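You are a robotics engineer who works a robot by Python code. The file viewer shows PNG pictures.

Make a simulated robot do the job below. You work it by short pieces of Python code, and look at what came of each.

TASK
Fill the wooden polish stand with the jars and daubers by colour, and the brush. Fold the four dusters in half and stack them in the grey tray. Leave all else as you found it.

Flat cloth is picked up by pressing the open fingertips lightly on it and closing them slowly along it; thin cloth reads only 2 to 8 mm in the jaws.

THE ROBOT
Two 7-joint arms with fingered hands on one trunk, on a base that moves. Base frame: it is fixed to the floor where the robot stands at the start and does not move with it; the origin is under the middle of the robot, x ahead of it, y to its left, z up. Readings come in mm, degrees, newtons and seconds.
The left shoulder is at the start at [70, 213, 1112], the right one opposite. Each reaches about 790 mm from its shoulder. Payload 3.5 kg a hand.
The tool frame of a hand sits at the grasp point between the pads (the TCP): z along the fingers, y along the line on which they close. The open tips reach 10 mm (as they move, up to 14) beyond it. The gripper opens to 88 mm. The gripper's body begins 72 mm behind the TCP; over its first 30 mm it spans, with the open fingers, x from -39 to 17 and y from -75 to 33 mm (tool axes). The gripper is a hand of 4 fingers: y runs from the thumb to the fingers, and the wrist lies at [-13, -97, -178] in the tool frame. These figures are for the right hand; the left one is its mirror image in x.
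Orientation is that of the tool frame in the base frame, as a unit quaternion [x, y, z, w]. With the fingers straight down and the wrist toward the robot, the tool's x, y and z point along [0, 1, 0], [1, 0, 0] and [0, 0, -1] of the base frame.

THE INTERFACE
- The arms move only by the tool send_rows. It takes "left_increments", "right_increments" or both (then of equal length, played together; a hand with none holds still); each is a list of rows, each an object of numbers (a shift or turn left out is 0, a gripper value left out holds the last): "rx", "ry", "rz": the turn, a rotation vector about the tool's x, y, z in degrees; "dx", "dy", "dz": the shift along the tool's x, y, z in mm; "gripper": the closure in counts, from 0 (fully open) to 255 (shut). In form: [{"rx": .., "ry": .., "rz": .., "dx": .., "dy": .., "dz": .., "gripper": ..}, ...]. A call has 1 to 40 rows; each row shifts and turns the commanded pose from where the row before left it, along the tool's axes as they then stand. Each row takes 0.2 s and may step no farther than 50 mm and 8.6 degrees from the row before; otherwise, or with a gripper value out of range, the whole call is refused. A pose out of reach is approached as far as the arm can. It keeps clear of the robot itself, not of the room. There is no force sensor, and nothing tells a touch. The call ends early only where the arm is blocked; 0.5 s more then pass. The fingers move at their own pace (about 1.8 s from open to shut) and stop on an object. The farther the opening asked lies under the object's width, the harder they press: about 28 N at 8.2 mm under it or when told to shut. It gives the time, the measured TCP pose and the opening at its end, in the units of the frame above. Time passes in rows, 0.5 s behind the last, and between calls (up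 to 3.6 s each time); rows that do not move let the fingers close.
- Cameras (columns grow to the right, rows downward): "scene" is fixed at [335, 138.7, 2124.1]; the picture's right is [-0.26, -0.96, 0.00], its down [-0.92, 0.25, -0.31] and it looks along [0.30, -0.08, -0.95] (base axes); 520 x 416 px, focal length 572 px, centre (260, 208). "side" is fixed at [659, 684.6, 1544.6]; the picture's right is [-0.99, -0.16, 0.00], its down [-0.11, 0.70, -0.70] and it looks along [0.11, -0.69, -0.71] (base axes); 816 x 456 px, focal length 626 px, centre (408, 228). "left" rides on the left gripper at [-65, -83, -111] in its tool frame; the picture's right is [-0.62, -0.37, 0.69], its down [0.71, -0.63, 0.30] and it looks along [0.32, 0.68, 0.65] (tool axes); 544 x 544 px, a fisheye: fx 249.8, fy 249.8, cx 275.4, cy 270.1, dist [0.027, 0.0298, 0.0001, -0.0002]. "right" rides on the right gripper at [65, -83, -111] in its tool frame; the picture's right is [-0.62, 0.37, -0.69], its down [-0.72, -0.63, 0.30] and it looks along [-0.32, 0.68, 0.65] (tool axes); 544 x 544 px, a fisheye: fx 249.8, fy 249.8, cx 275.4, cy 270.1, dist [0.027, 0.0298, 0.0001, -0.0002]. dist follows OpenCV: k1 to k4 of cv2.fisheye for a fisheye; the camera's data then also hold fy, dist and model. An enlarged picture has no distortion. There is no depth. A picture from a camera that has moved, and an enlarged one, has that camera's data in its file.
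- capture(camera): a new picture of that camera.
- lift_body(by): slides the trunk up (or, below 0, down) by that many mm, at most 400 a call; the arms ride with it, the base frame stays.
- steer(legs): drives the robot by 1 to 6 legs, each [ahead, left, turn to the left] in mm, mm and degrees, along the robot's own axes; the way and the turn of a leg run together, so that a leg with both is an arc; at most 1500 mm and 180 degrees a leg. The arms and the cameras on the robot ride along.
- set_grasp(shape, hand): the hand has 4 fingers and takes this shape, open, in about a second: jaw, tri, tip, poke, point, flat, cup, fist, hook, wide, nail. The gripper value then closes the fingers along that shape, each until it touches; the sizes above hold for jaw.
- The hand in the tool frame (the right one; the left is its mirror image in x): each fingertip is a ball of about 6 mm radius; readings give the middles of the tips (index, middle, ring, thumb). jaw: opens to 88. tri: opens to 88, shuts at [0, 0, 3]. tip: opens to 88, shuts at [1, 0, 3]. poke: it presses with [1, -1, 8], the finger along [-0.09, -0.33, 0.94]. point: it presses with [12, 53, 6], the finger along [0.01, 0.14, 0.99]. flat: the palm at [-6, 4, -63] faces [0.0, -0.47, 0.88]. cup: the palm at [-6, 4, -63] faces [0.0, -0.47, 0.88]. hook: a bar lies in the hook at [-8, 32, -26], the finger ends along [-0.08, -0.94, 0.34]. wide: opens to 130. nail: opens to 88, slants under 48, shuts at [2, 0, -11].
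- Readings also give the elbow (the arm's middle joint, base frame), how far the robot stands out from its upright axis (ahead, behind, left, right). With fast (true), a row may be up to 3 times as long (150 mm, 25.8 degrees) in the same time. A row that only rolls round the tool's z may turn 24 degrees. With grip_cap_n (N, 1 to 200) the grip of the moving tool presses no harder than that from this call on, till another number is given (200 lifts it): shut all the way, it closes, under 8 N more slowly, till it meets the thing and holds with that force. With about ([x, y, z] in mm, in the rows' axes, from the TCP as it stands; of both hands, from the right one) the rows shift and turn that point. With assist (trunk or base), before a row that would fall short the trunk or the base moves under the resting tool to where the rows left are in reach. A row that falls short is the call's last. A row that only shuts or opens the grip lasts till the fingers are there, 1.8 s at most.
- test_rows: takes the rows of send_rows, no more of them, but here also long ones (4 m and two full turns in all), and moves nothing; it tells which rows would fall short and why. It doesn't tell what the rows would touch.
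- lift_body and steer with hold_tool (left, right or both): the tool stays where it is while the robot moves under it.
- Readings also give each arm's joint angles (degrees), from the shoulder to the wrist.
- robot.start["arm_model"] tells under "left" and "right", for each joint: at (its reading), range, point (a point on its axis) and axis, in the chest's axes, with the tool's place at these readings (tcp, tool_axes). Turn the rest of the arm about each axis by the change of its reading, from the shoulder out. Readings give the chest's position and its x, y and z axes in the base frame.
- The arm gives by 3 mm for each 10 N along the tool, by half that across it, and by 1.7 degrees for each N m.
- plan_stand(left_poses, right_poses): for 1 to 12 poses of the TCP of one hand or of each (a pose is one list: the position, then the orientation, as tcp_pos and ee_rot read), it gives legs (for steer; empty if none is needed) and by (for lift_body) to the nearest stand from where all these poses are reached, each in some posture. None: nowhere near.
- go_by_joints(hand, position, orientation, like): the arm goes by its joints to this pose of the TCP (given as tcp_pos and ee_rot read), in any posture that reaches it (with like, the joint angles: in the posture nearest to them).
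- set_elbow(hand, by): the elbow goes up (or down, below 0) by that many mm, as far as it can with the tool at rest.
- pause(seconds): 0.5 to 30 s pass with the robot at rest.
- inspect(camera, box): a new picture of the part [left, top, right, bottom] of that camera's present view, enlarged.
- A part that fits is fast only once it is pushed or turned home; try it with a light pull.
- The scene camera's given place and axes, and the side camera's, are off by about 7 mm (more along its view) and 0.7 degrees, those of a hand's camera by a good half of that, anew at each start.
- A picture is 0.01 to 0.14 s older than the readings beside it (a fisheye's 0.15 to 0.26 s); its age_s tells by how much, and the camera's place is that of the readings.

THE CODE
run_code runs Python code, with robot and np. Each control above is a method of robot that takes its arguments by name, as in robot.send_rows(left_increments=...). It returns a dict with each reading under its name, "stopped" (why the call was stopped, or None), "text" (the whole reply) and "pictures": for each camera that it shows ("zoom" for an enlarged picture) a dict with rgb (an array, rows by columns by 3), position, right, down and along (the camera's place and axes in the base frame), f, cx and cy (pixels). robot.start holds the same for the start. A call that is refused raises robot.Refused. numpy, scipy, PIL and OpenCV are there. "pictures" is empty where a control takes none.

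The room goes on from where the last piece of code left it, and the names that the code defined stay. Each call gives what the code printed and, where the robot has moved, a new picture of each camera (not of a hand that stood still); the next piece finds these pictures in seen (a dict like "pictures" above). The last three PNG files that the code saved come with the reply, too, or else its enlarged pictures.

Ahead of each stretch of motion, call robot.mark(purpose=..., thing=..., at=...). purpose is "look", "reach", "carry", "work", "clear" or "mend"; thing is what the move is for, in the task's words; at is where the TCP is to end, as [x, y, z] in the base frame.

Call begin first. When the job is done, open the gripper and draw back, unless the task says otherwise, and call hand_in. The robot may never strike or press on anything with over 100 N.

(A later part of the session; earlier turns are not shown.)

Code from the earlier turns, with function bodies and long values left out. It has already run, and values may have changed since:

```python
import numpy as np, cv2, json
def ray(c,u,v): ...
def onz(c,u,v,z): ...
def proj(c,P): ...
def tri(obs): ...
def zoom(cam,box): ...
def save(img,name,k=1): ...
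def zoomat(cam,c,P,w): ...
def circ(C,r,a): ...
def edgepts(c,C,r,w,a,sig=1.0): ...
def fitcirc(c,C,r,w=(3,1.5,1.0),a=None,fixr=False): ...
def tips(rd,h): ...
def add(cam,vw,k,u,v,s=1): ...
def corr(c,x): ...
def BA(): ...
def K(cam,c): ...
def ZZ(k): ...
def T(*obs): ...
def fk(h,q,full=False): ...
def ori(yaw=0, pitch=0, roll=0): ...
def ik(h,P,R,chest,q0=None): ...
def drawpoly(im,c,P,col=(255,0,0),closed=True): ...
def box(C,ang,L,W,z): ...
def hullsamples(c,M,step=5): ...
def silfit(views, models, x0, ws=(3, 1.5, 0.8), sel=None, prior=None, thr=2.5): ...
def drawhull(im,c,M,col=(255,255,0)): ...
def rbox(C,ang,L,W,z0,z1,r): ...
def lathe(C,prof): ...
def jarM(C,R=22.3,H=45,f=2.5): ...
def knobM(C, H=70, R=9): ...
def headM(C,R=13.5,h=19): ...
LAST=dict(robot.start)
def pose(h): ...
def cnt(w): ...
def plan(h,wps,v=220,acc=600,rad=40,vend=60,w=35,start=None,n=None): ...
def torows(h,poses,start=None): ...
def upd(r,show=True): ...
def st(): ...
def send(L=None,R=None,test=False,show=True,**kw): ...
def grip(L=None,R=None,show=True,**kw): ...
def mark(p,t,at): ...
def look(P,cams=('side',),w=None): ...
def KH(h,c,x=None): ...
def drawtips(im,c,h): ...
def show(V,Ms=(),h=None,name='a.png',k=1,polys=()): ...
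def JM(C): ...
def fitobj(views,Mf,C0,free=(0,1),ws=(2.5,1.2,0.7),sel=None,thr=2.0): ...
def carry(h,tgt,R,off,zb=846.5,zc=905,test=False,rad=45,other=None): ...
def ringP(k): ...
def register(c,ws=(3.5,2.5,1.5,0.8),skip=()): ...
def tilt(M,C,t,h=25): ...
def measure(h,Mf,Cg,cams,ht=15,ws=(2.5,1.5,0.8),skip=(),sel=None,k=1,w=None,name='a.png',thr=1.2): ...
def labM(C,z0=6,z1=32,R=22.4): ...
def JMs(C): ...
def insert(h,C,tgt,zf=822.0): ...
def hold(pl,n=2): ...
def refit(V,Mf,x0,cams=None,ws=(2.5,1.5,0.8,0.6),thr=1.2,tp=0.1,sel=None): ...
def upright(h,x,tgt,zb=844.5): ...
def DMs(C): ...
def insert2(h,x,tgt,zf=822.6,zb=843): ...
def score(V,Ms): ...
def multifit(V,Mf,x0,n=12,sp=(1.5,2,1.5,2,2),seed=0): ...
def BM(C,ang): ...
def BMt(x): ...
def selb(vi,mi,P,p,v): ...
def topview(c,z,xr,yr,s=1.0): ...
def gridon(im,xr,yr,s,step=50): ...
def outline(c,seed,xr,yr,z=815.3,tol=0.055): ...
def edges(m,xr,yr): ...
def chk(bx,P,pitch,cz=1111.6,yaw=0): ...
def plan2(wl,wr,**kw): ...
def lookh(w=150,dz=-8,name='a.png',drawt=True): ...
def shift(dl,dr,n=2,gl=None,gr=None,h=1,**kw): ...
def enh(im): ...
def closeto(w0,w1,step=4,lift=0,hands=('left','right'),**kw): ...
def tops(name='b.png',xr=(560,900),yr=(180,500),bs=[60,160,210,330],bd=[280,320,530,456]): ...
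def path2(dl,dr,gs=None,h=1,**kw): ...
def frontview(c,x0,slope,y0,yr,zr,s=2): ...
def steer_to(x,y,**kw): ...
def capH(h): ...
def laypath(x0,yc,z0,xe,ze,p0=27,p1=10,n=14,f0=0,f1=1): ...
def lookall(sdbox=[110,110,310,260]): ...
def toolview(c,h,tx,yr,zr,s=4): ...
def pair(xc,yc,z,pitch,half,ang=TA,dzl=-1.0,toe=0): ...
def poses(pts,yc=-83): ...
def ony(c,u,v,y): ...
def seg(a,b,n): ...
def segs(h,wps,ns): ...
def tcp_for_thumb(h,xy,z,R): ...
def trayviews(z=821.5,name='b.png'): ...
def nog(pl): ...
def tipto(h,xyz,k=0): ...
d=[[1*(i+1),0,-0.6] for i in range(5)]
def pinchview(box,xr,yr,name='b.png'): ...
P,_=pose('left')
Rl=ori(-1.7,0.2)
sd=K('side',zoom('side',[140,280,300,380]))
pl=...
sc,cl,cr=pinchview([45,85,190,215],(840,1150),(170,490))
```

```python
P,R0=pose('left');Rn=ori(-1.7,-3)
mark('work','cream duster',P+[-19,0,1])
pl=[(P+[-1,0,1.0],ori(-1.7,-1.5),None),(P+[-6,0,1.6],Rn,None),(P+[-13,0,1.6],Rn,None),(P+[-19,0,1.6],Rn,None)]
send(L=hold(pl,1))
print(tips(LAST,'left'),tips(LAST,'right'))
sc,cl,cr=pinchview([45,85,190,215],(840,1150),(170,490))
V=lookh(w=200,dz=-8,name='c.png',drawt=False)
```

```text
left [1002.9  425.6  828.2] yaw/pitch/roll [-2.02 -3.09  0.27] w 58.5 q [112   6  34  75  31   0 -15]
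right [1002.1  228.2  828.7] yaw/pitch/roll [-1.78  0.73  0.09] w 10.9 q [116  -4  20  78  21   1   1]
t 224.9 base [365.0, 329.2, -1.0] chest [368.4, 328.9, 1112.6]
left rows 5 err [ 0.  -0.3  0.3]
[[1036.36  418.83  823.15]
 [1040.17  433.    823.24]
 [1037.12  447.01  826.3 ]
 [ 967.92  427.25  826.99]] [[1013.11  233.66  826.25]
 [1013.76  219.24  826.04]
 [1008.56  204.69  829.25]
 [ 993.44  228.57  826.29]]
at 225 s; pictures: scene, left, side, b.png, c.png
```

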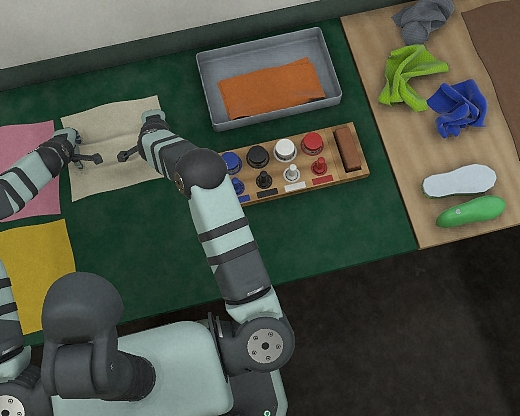

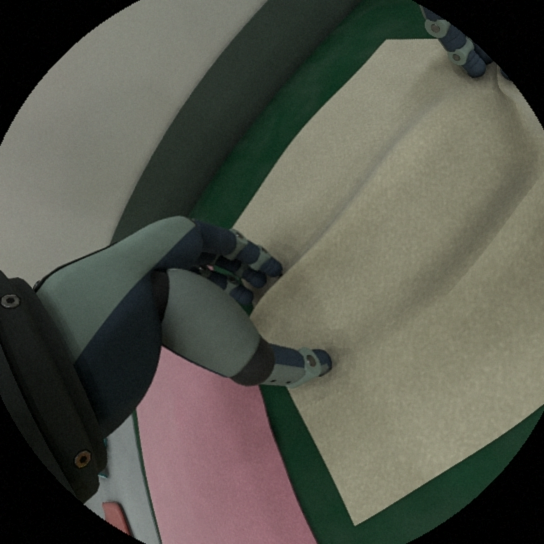

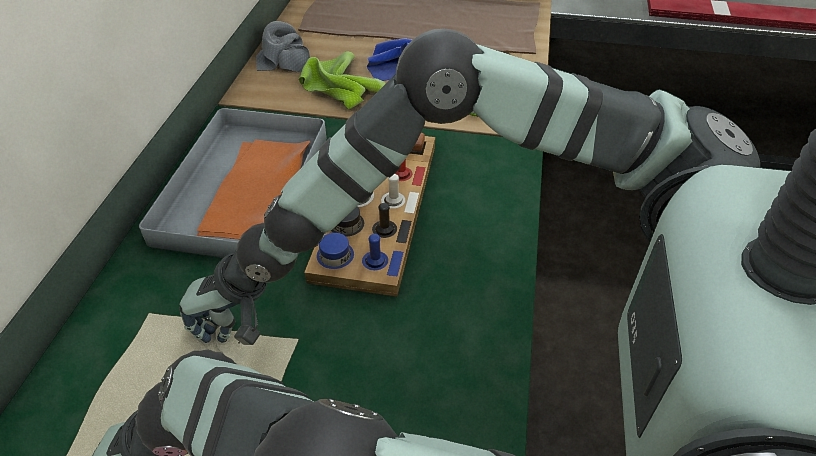

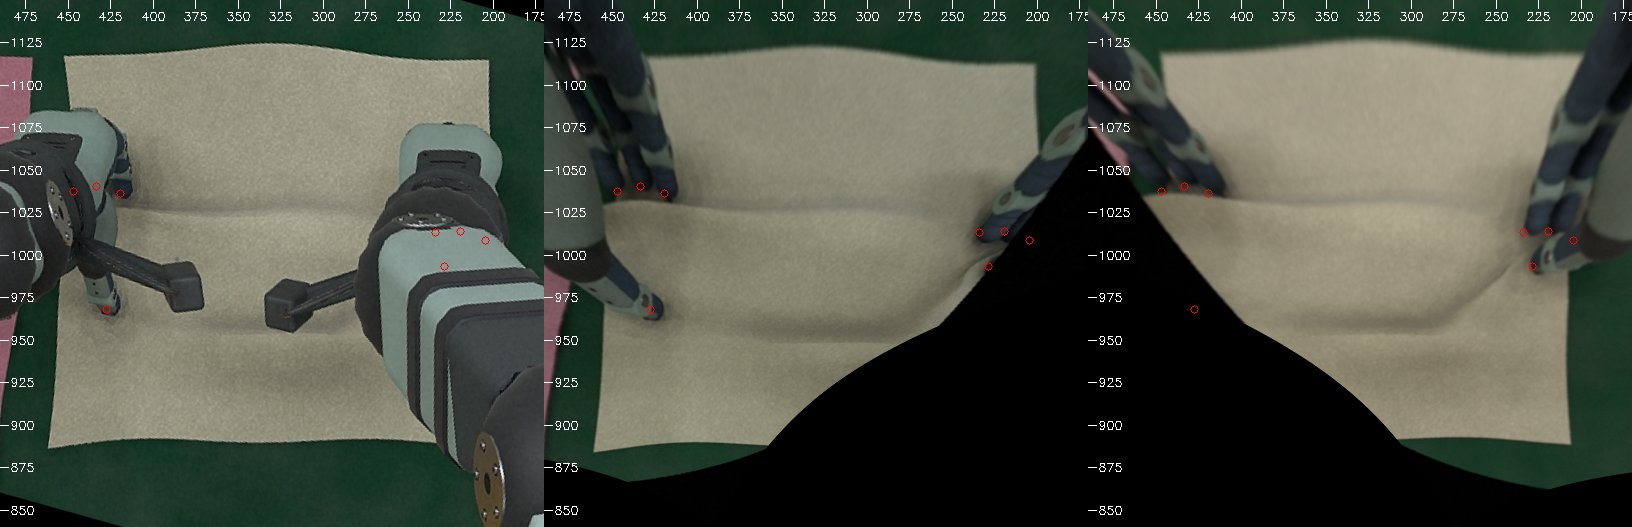

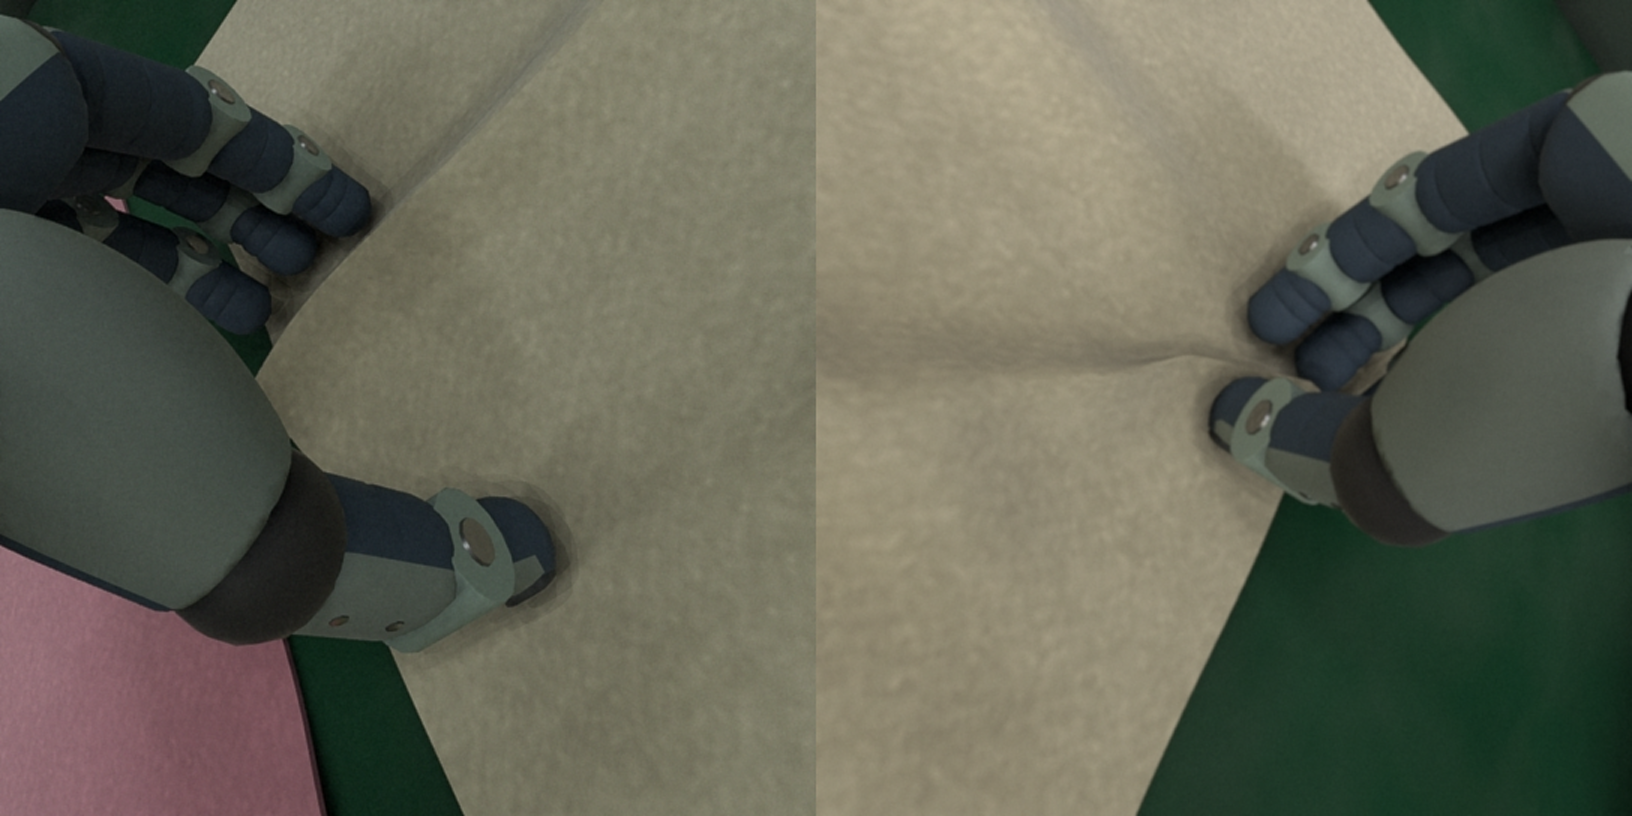

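```python
mark('work','cream duster',[1010,426,827])
Ra=ori(-1.7,-1);Rb=ori(-1.7,3)
pl=segs('left',[((1012.5,426,829.5),Ra,38),((1012.5,426,829),ori(-1.7,1.5),38),((1012.5,426,826.3),Rb,38),((1012.5,426,826.3),Rb,38),((1010.5,426,826),Rb,27)],[3,1,1,1,3])
send(L=hold(pl,1))
print(tips(LAST,'left'),tips(LAST,'right'))
sc,cl,cr=pinchview([45,85,190,215],(840,1150),(170,490))
V=lookh(w=200,dz=-8,name='c.png',drawt=False)
```

```text
left [1010.2  426.   825.2] yaw/pitch/roll [-1.79  2.75  0.21] w 19.8 q [111   6  33  78  29   9 -14]
right [1002.1  228.3  828.7] yaw/pitch/roll [-1.78  0.73  0.09] w 10.9 q [116  -4  20  78  21   1   1]
t 228.6 base [365.0, 329.2, -1.0] chest [368.5, 328.9, 1112.6]
left rows 10 err [-0.3  0.  -0.8]
[[1021.33  420.86  823.62]
 [1025.55  434.53  824.05]
 [1022.67  448.92  826.55]
 [1000.86  424.69  824.95]] [[1013.11  233.76  826.25]
 [1013.76  219.34  826.04]
 [1008.56  204.79  829.25]
 [ 992.03  228.42  826.47]]
at 229 s; pictures: scene, left, side, b.png, c.png
```

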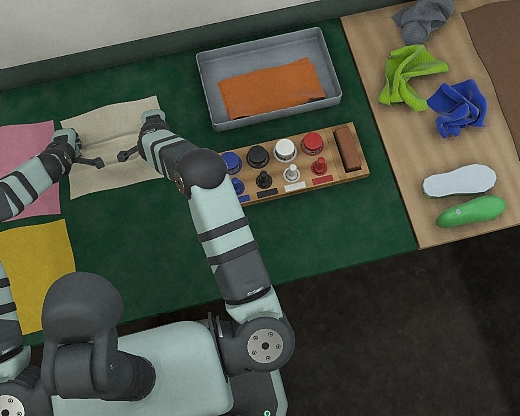

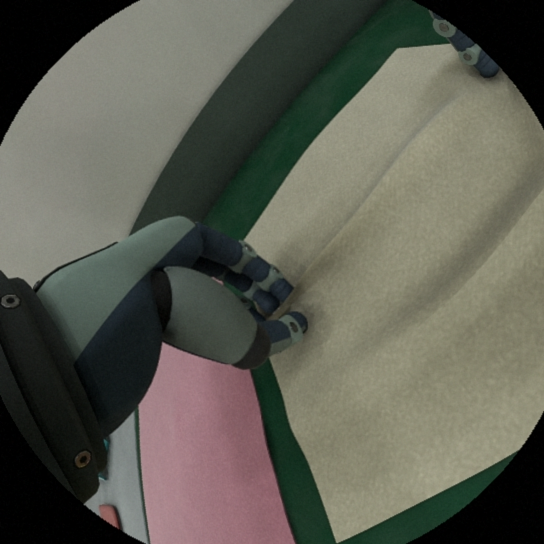

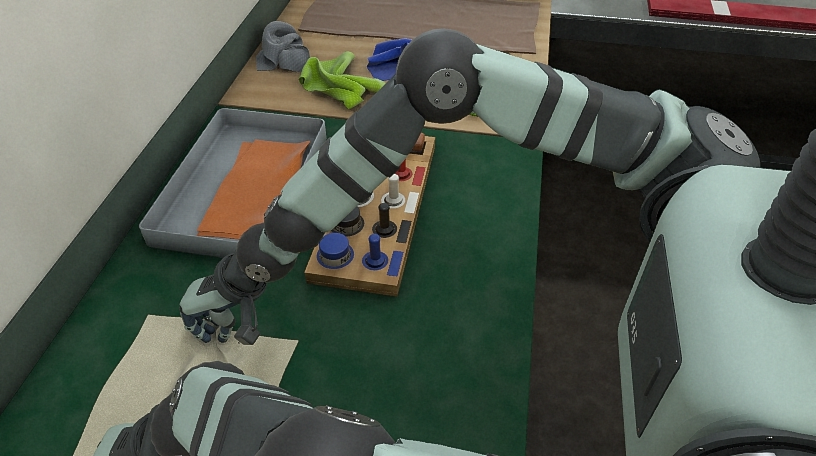

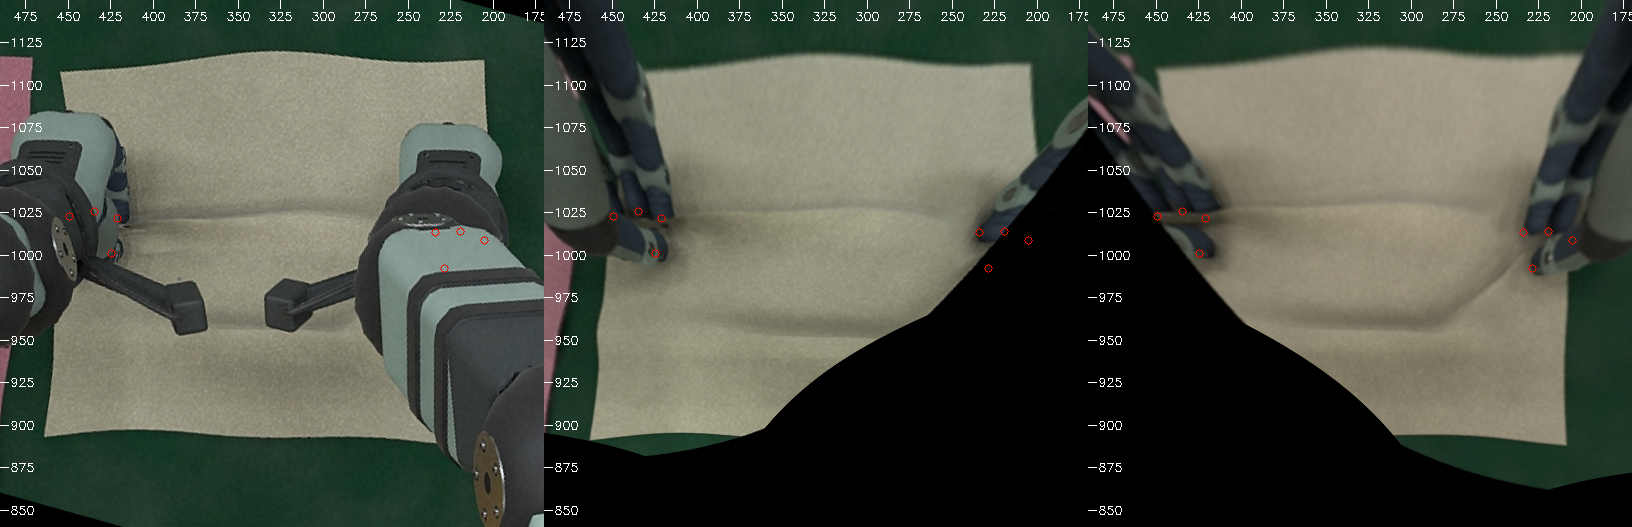

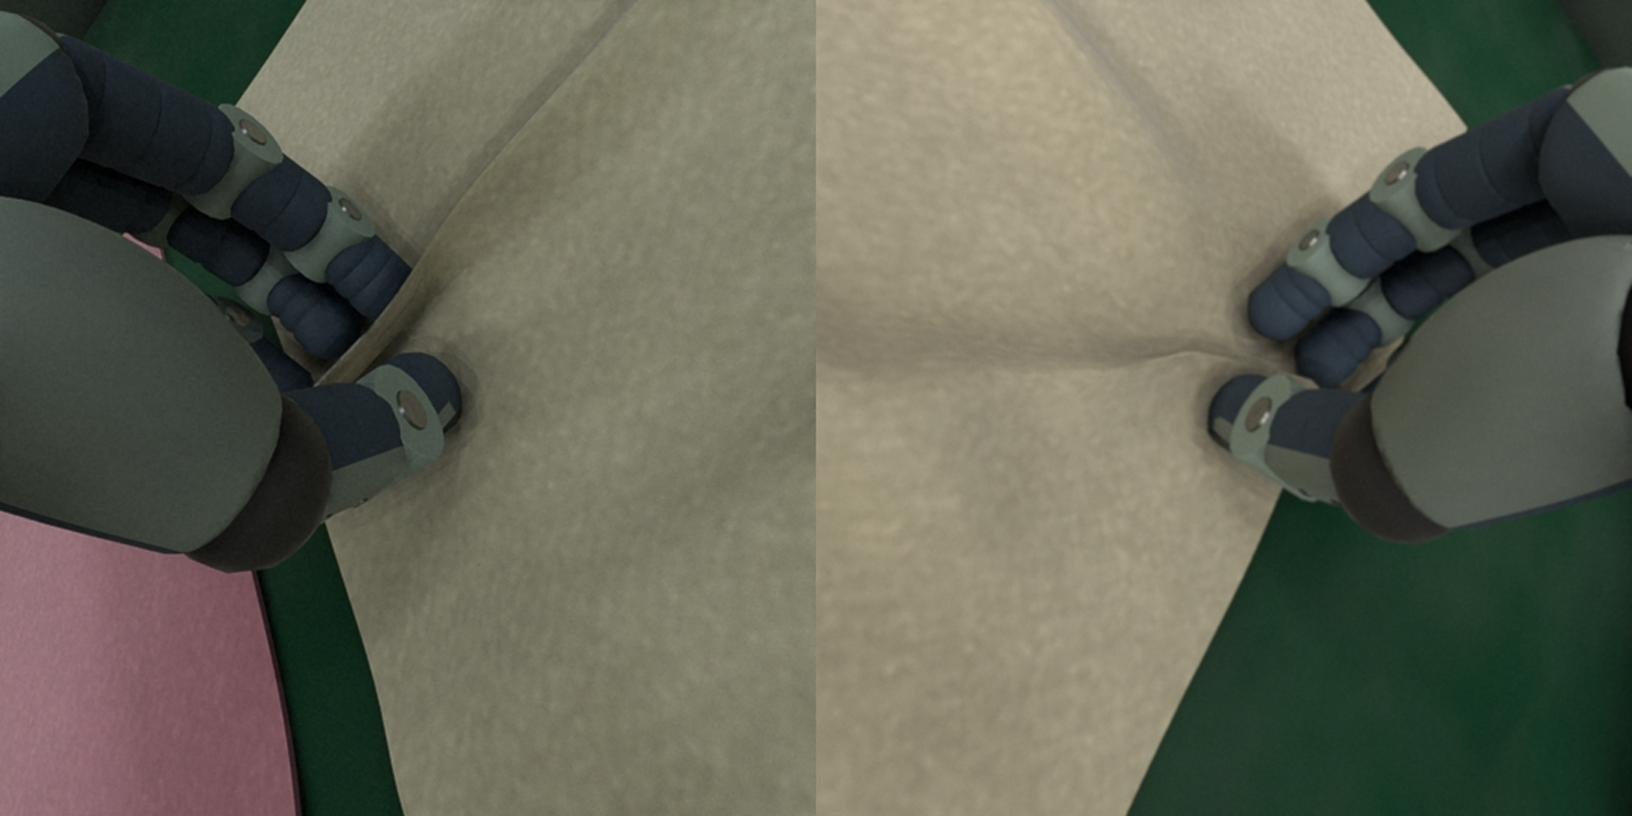

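```python
mark('work','cream duster',[1040,426,826])
Rw=ori(-1.7,1.5)
pl=segs('left',[((1012,426,831),Rw,34),((1021.5,426,830),Rw,66),((1021.5,426,830),Rw,66),((1021.5,426,825.8),Rw,66),((1021.5,426,825.8),Rw,66),((1040,426,825.8),Rw,66)],[2,3,1,1,1,3])
send(L=hold(pl,1))
print(tips(LAST,'left'),tips(LAST,'right'))
sc,cl,cr=pinchview([45,85,190,215],(840,1150),(170,490))
V=lookh(w=200,dz=-8,name='c.png',drawt=False)
```

```text
left [1038.1  426.1  826.7] yaw/pitch/roll [-1.78  1.14 -0.14] w 66.0 q [108   4  32  66  28   0 -16]
right [1001.7  228.4  828.8] yaw/pitch/roll [-1.78  0.73  0.09] w 10.9 q [115  -4  20  78  21   1   1]
t 231.7 base [365.0, 329.2, -1.0] chest [367.9, 328.9, 1112.4]
left rows 12 err [-1.9  0.1  0.9]
[[1073.21  420.4   823.31]
 [1074.61  433.66  824.2 ]
 [1073.5   448.11  827.33]
 [ 997.07  427.57  823.88]] [[1012.71  233.86  826.35]
 [1013.36  219.44  826.14]
 [1008.16  204.89  829.35]
 [ 991.63  228.52  826.57]]
at 232 s; pictures: scene, left, side, b.png, c.png
```

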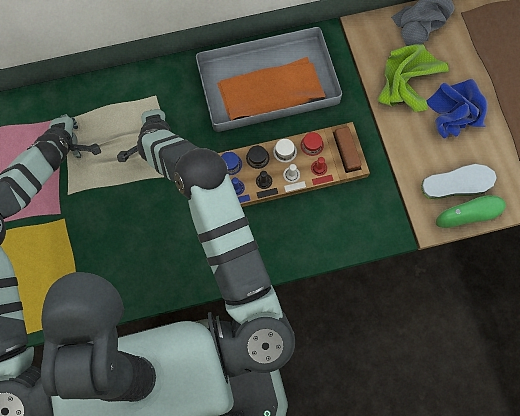

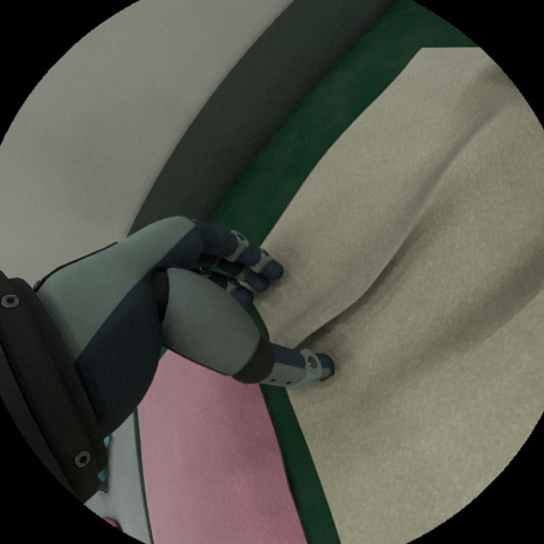

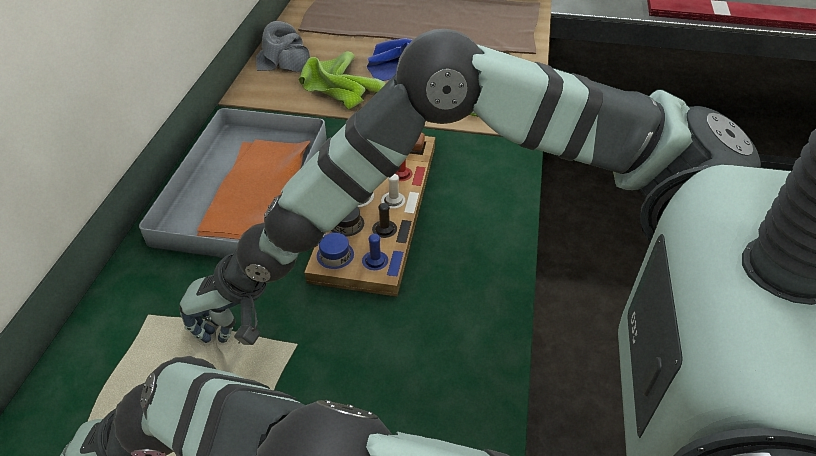

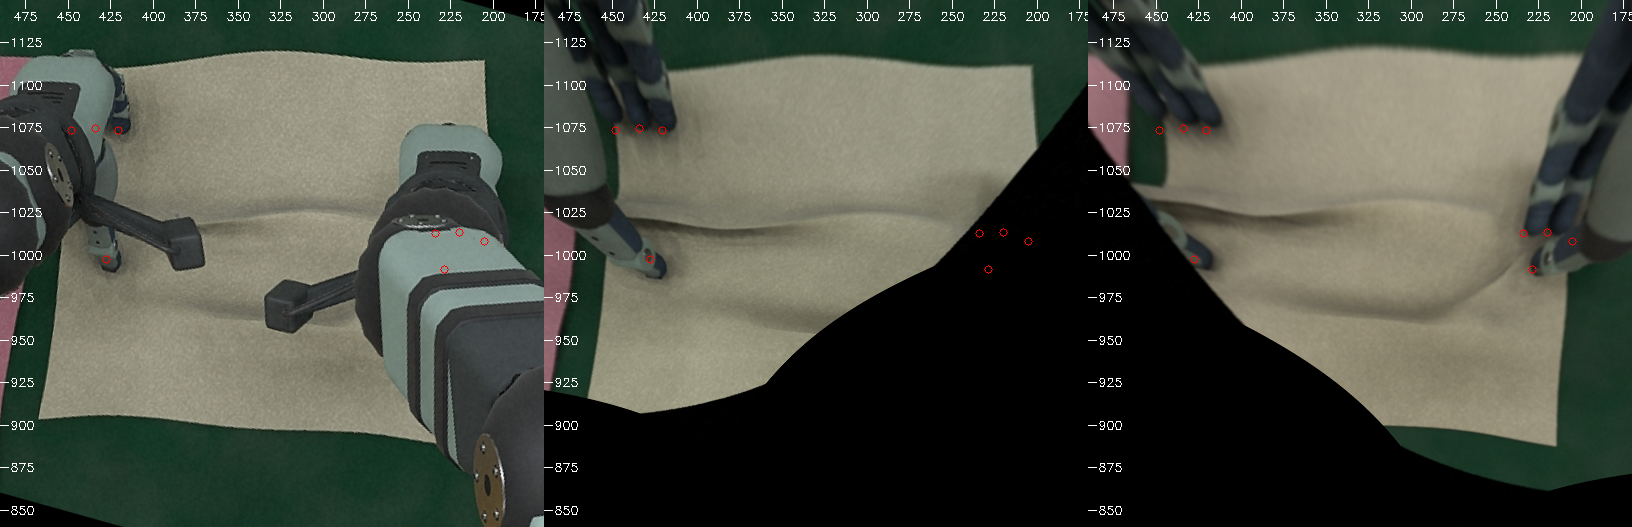

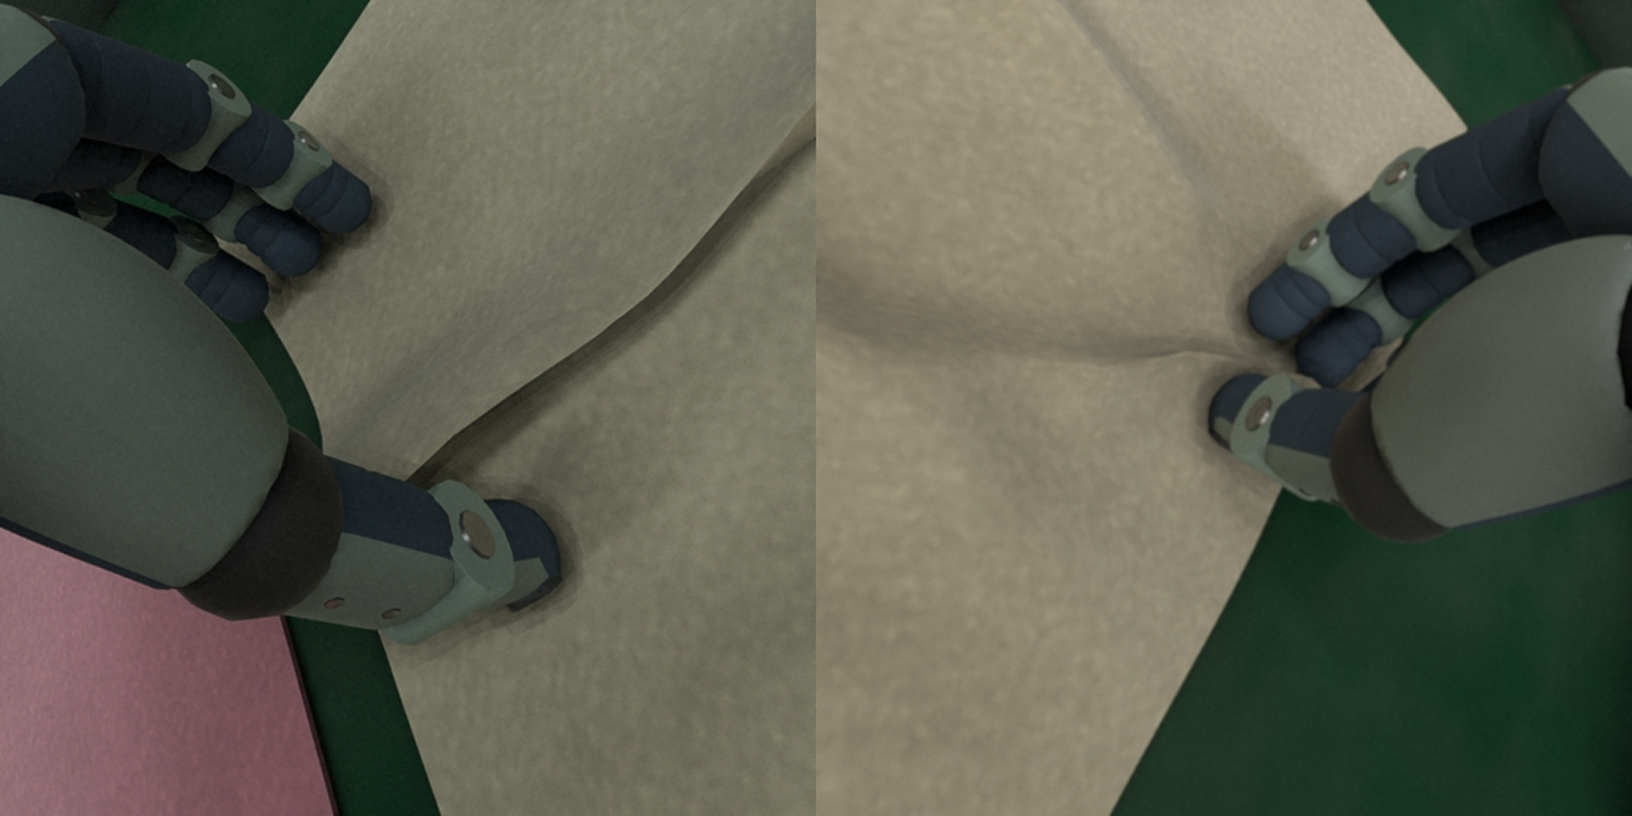

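```python
mark('work','cream duster',[1007,426,826])
P,R0=pose('left')
pl=[(np.array([x-2.5,426,825.2]),R0,cnt(w)) for x,w in zip([1034,1028,1022,1017,1012,1009,1007.5],[60,53,46,39,32,26,20])]
send(L=hold(pl,1))
print(tips(LAST,'left'),tips(LAST,'right'))
sc,cl,cr=pinchview([45,85,190,215],(840,1150),(170,490))
V=lookh(w=200,dz=-8,name='c.png',drawt=False)
```

```text
left [1007.   426.4  825.8] yaw/pitch/roll [-1.62  1.7  -0.06] w 22.6 q [111   7  35  78  30   8 -15]
right [1001.8  228.4  828.8] yaw/pitch/roll [-1.78  0.73  0.09] w 10.9 q [115  -4  20  78  21   1   1]
t 234.2 base [365.0, 329.2, -1.0] chest [368.4, 329.0, 1112.5]
left rows 8 err [2.  0.4 0.6]
[[1021.09  420.4   824.33]
 [1025.94  434.76  822.85]
 [1022.64  447.97  825.12]
 [ 996.72  426.59  825.09]] [[1012.81  233.86  826.35]
 [1013.46  219.44  826.14]
 [1008.26  204.89  829.35]
 [ 991.73  228.52  826.57]]
at 235 s; pictures: scene, left, side, b.png, c.png
```

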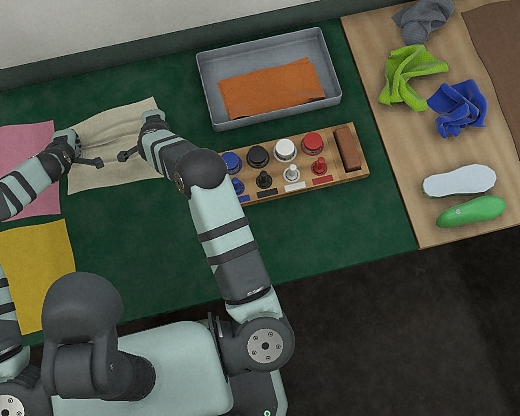

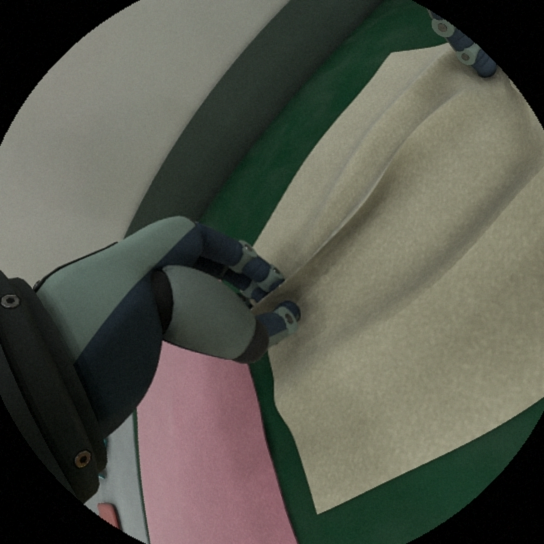

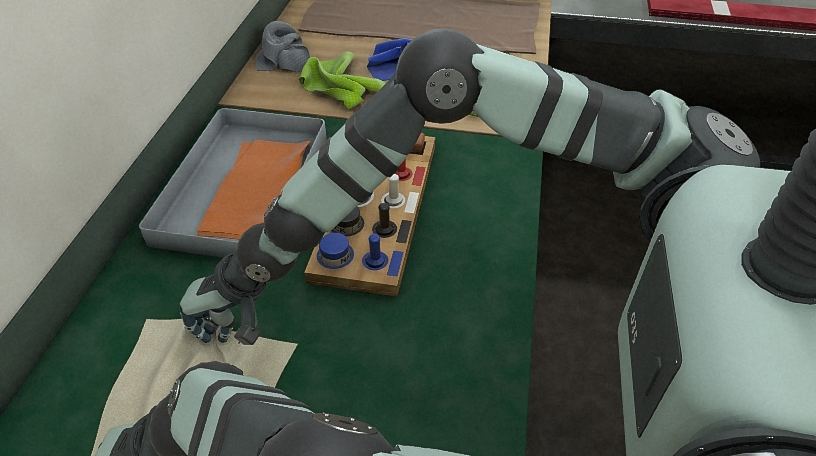

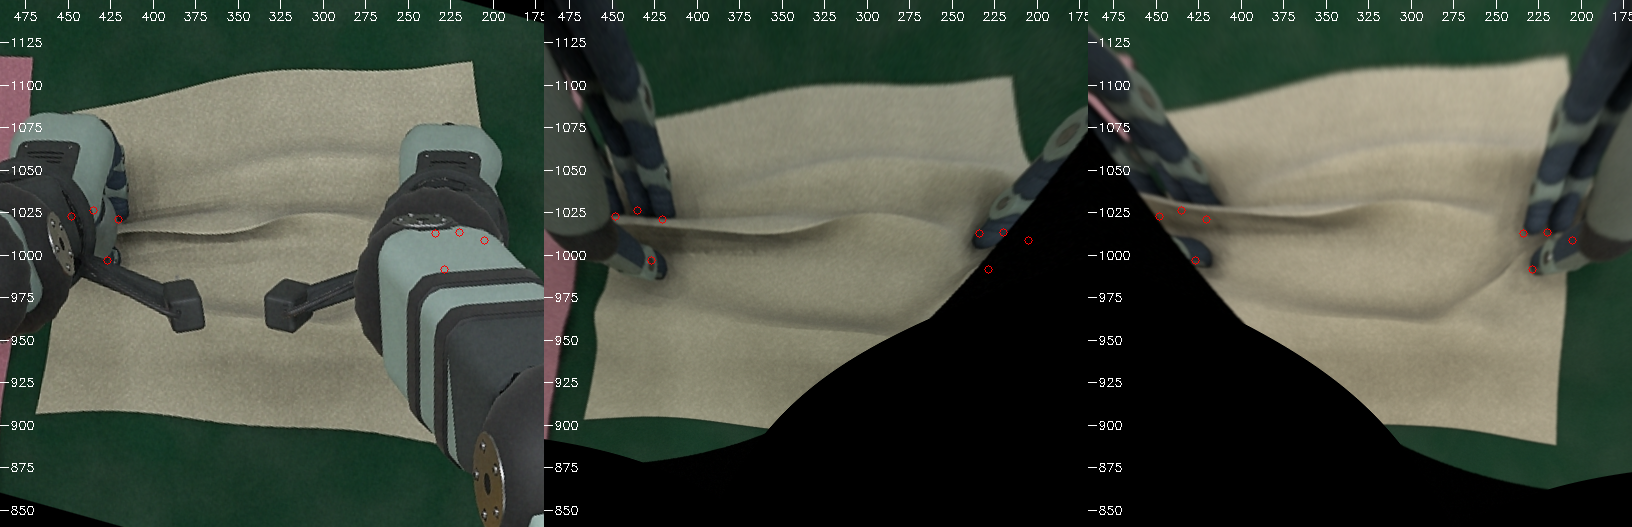

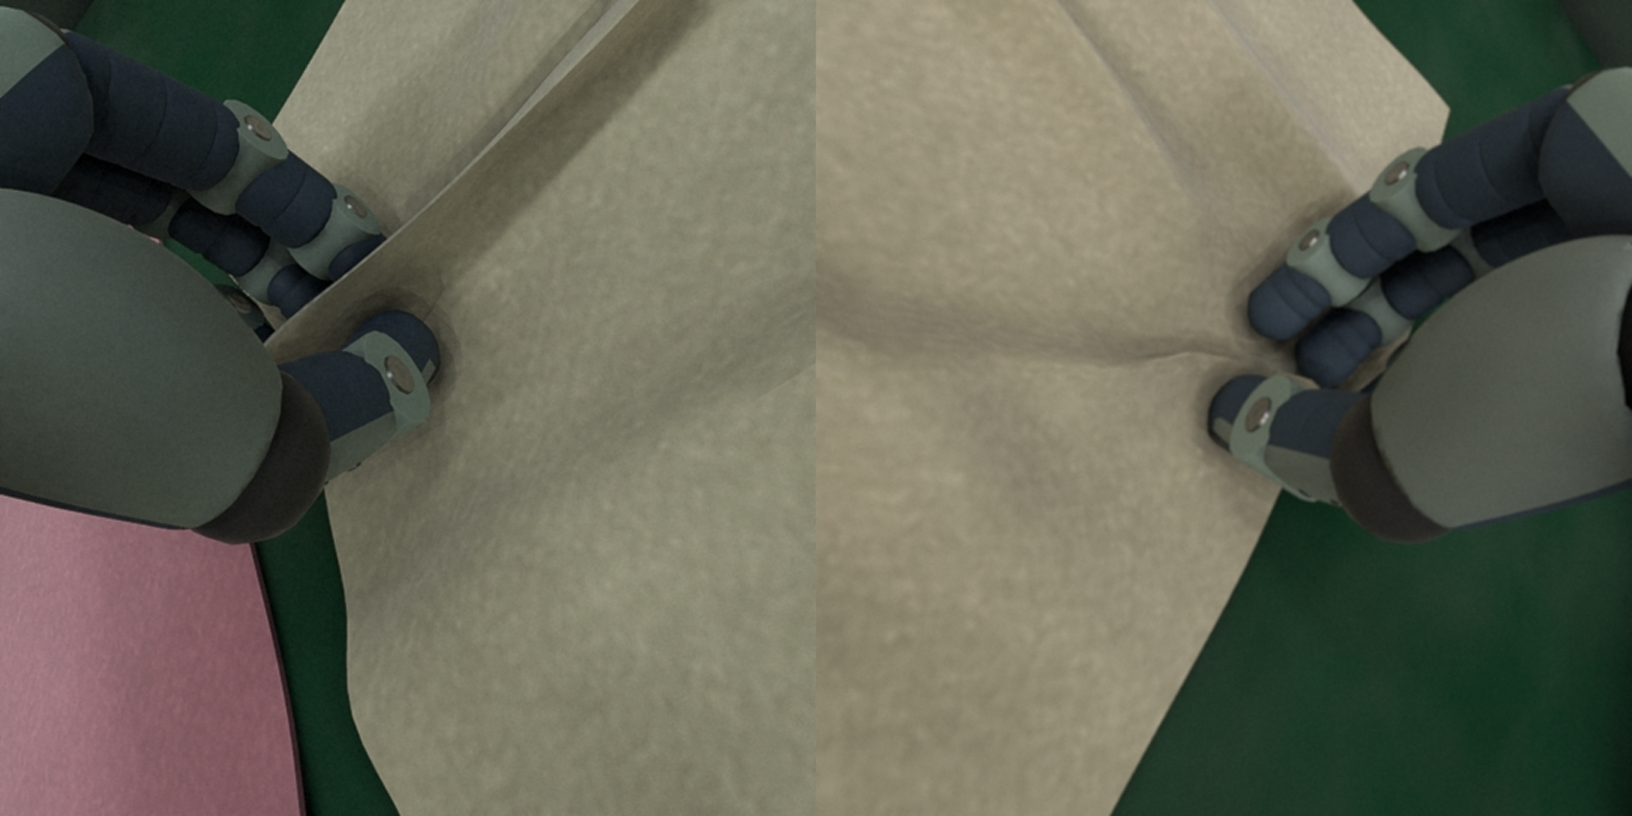

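```python
mark('mend','cream duster',[1047,426,826])
P,R0=pose('left');Rw=ori(-1.7,0.9)
ws=[30,40,50,60,70,79,88]
pl=[(np.array([997+(w+13)/2,426,825.5]),Rw,cnt(w)) for w in ws]
send(L=hold(pl,2))
print(tips(LAST,'left'),tips(LAST,'right'))
sc,cl,cr=pinchview([45,80,190,215],(850,1160),(170,490))
V=lookh(w=220,dz=-8,name='c.png',drawt=False)
```

```text
left [1048.2  425.2  824.4] yaw/pitch/roll [-1.62  0.65  0.17] w 81.9 q [106   3  33  62  29  -2 -18]
right [1002.1  228.4  828.8] yaw/pitch/roll [-1.78  0.57  0.09] w 11.2 q [116  -4  20  78  21   1   1]
t 237.0 base [365.1, 329.2, -1.0] chest [368.9, 328.8, 1112.7]
left rows 9 err [ 0.7 -0.8 -1.1]
[[1097.98  419.1   822.15]
 [1100.65  432.82  823.32]
 [1096.72  446.44  824.71]
 [ 996.13  426.87  823.81]] [[1013.1   233.86  826.32]
 [1013.75  219.44  826.1 ]
 [1008.57  204.89  829.33]
 [ 992.02  228.52  826.6 ]]
at 237 s; pictures: scene, left, side, b.png, c.png
```

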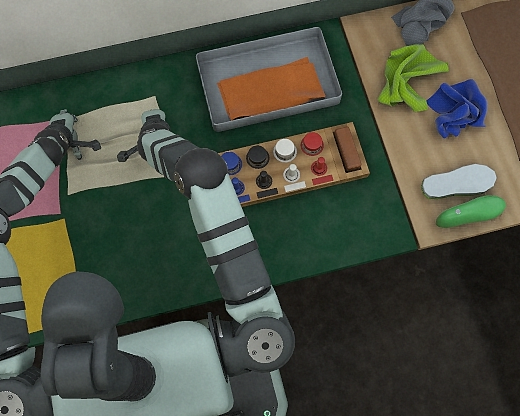

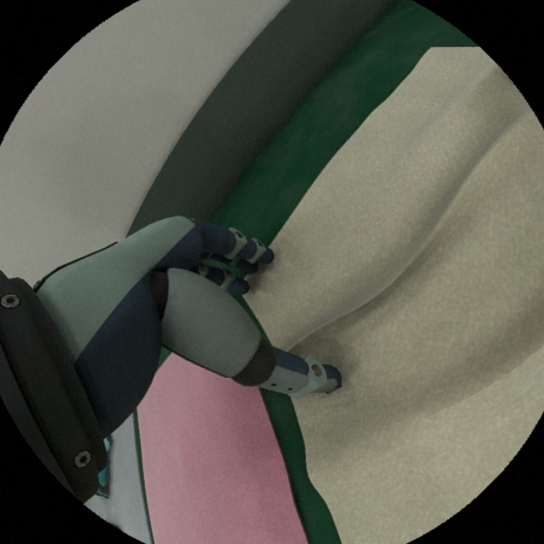

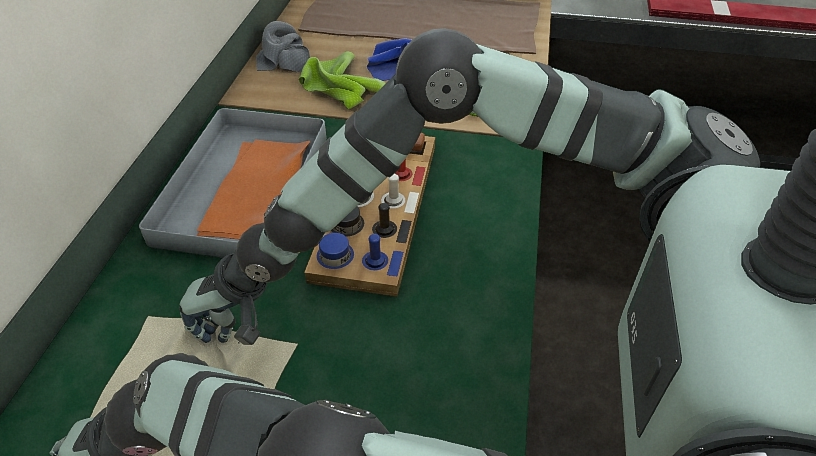

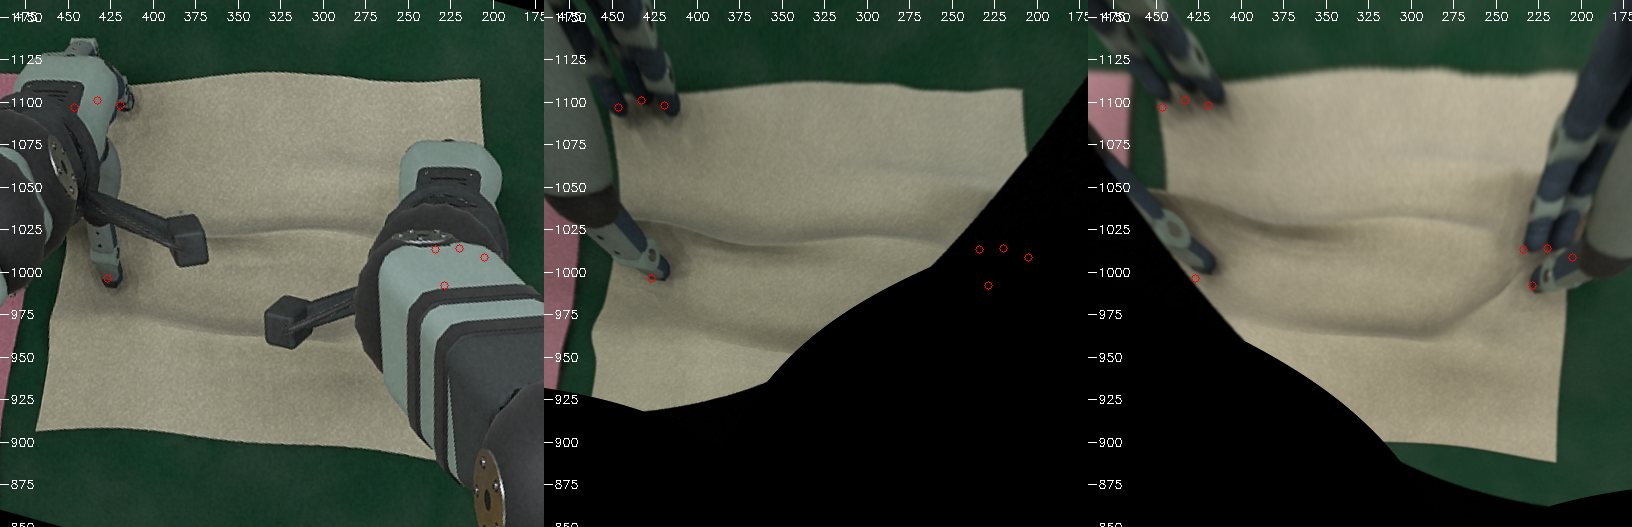

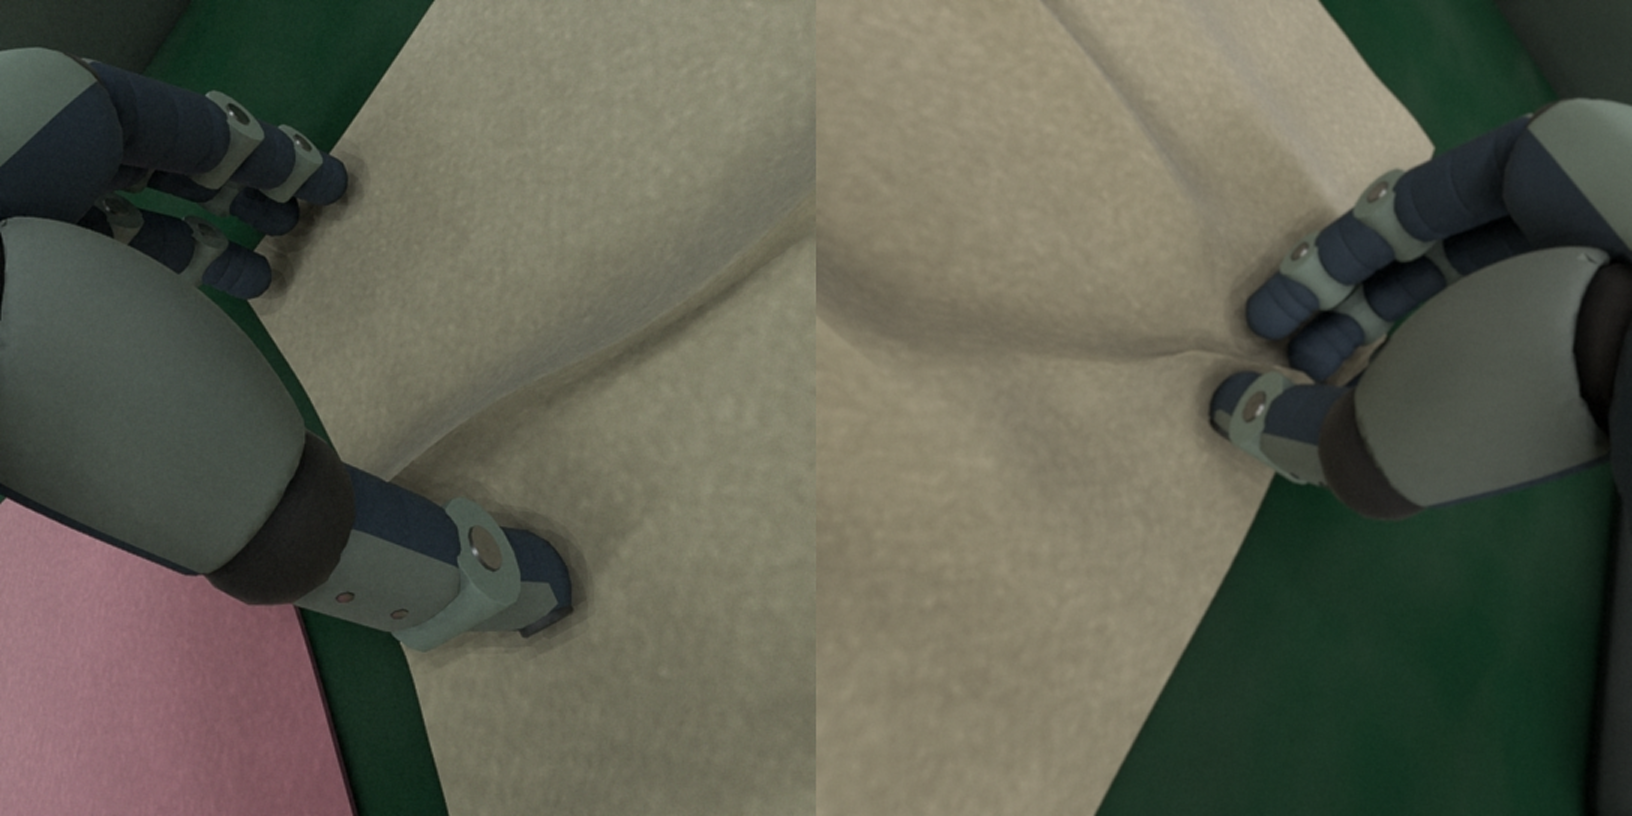

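```python
Rd=ori(-1.7,-2.5)
mark('mend','cream duster',[852,428,827])
P,R0=pose('left')
pl=plan('left',[(P+[-5,0,32],R0,86),((905,428,858),Rd,72),((893,428,838),Rd,70),((893,428,826.6),Rd,70)],v=170,acc=500,rad=[20,20,6,6])
send(L=hold(pl,1));print(tips(LAST,'left'))
P,R0=pose('left')
send(L=hold([(P+[-x,0,0],R0,None) for x in (6,16,27,37,43)],1));print(tips(LAST,'left'))
sc,cl,cr=pinchview([45,80,190,215],(830,1160),(170,490))
```

```text
left [892.  427.7 828.2] yaw/pitch/roll [-1.47 -2.1  -0.35] w 67.3 q [120  13  37 108  37  19  -2]
right [1001.6  228.4  828.8] yaw/pitch/roll [-1.95  0.73  0.09] w 10.9 q [116  -4  20  78  21   1   1]
t 239.2 base [365.0, 329.2, -1.0] chest [367.8, 329.2, 1111.7]
left rows 10 err [-1.  -0.3  1.6]
[[932.07 421.35 822.65]
 [931.74 435.76 822.69]
 [934.72 449.41 826.11]
 [853.44 428.57 826.91]]
left [851.3 427.8 828.3] yaw/pitch/roll [-1.63 -1.7  -0.43] w 68.6 q [122  12  37 118  40  25   5]
right [1002.1  228.4  828.8] yaw/pitch/roll [-1.78  0.73  0.09] w 10.9 q [116  -4  21  78  21   1   1]
t 240.8 base [365.0, 329.2, -1.0] chest [368.3, 329.1, 1111.6]
left rows 6 err [2.3 0.1 0.1]
[[891.22 422.03 823.15]
 [892.72 435.5  823.71]
 [894.09 449.39 826.48]
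 [809.67 429.36 827.13]]
at 241 s; pictures: scene, left, side, b.png
```

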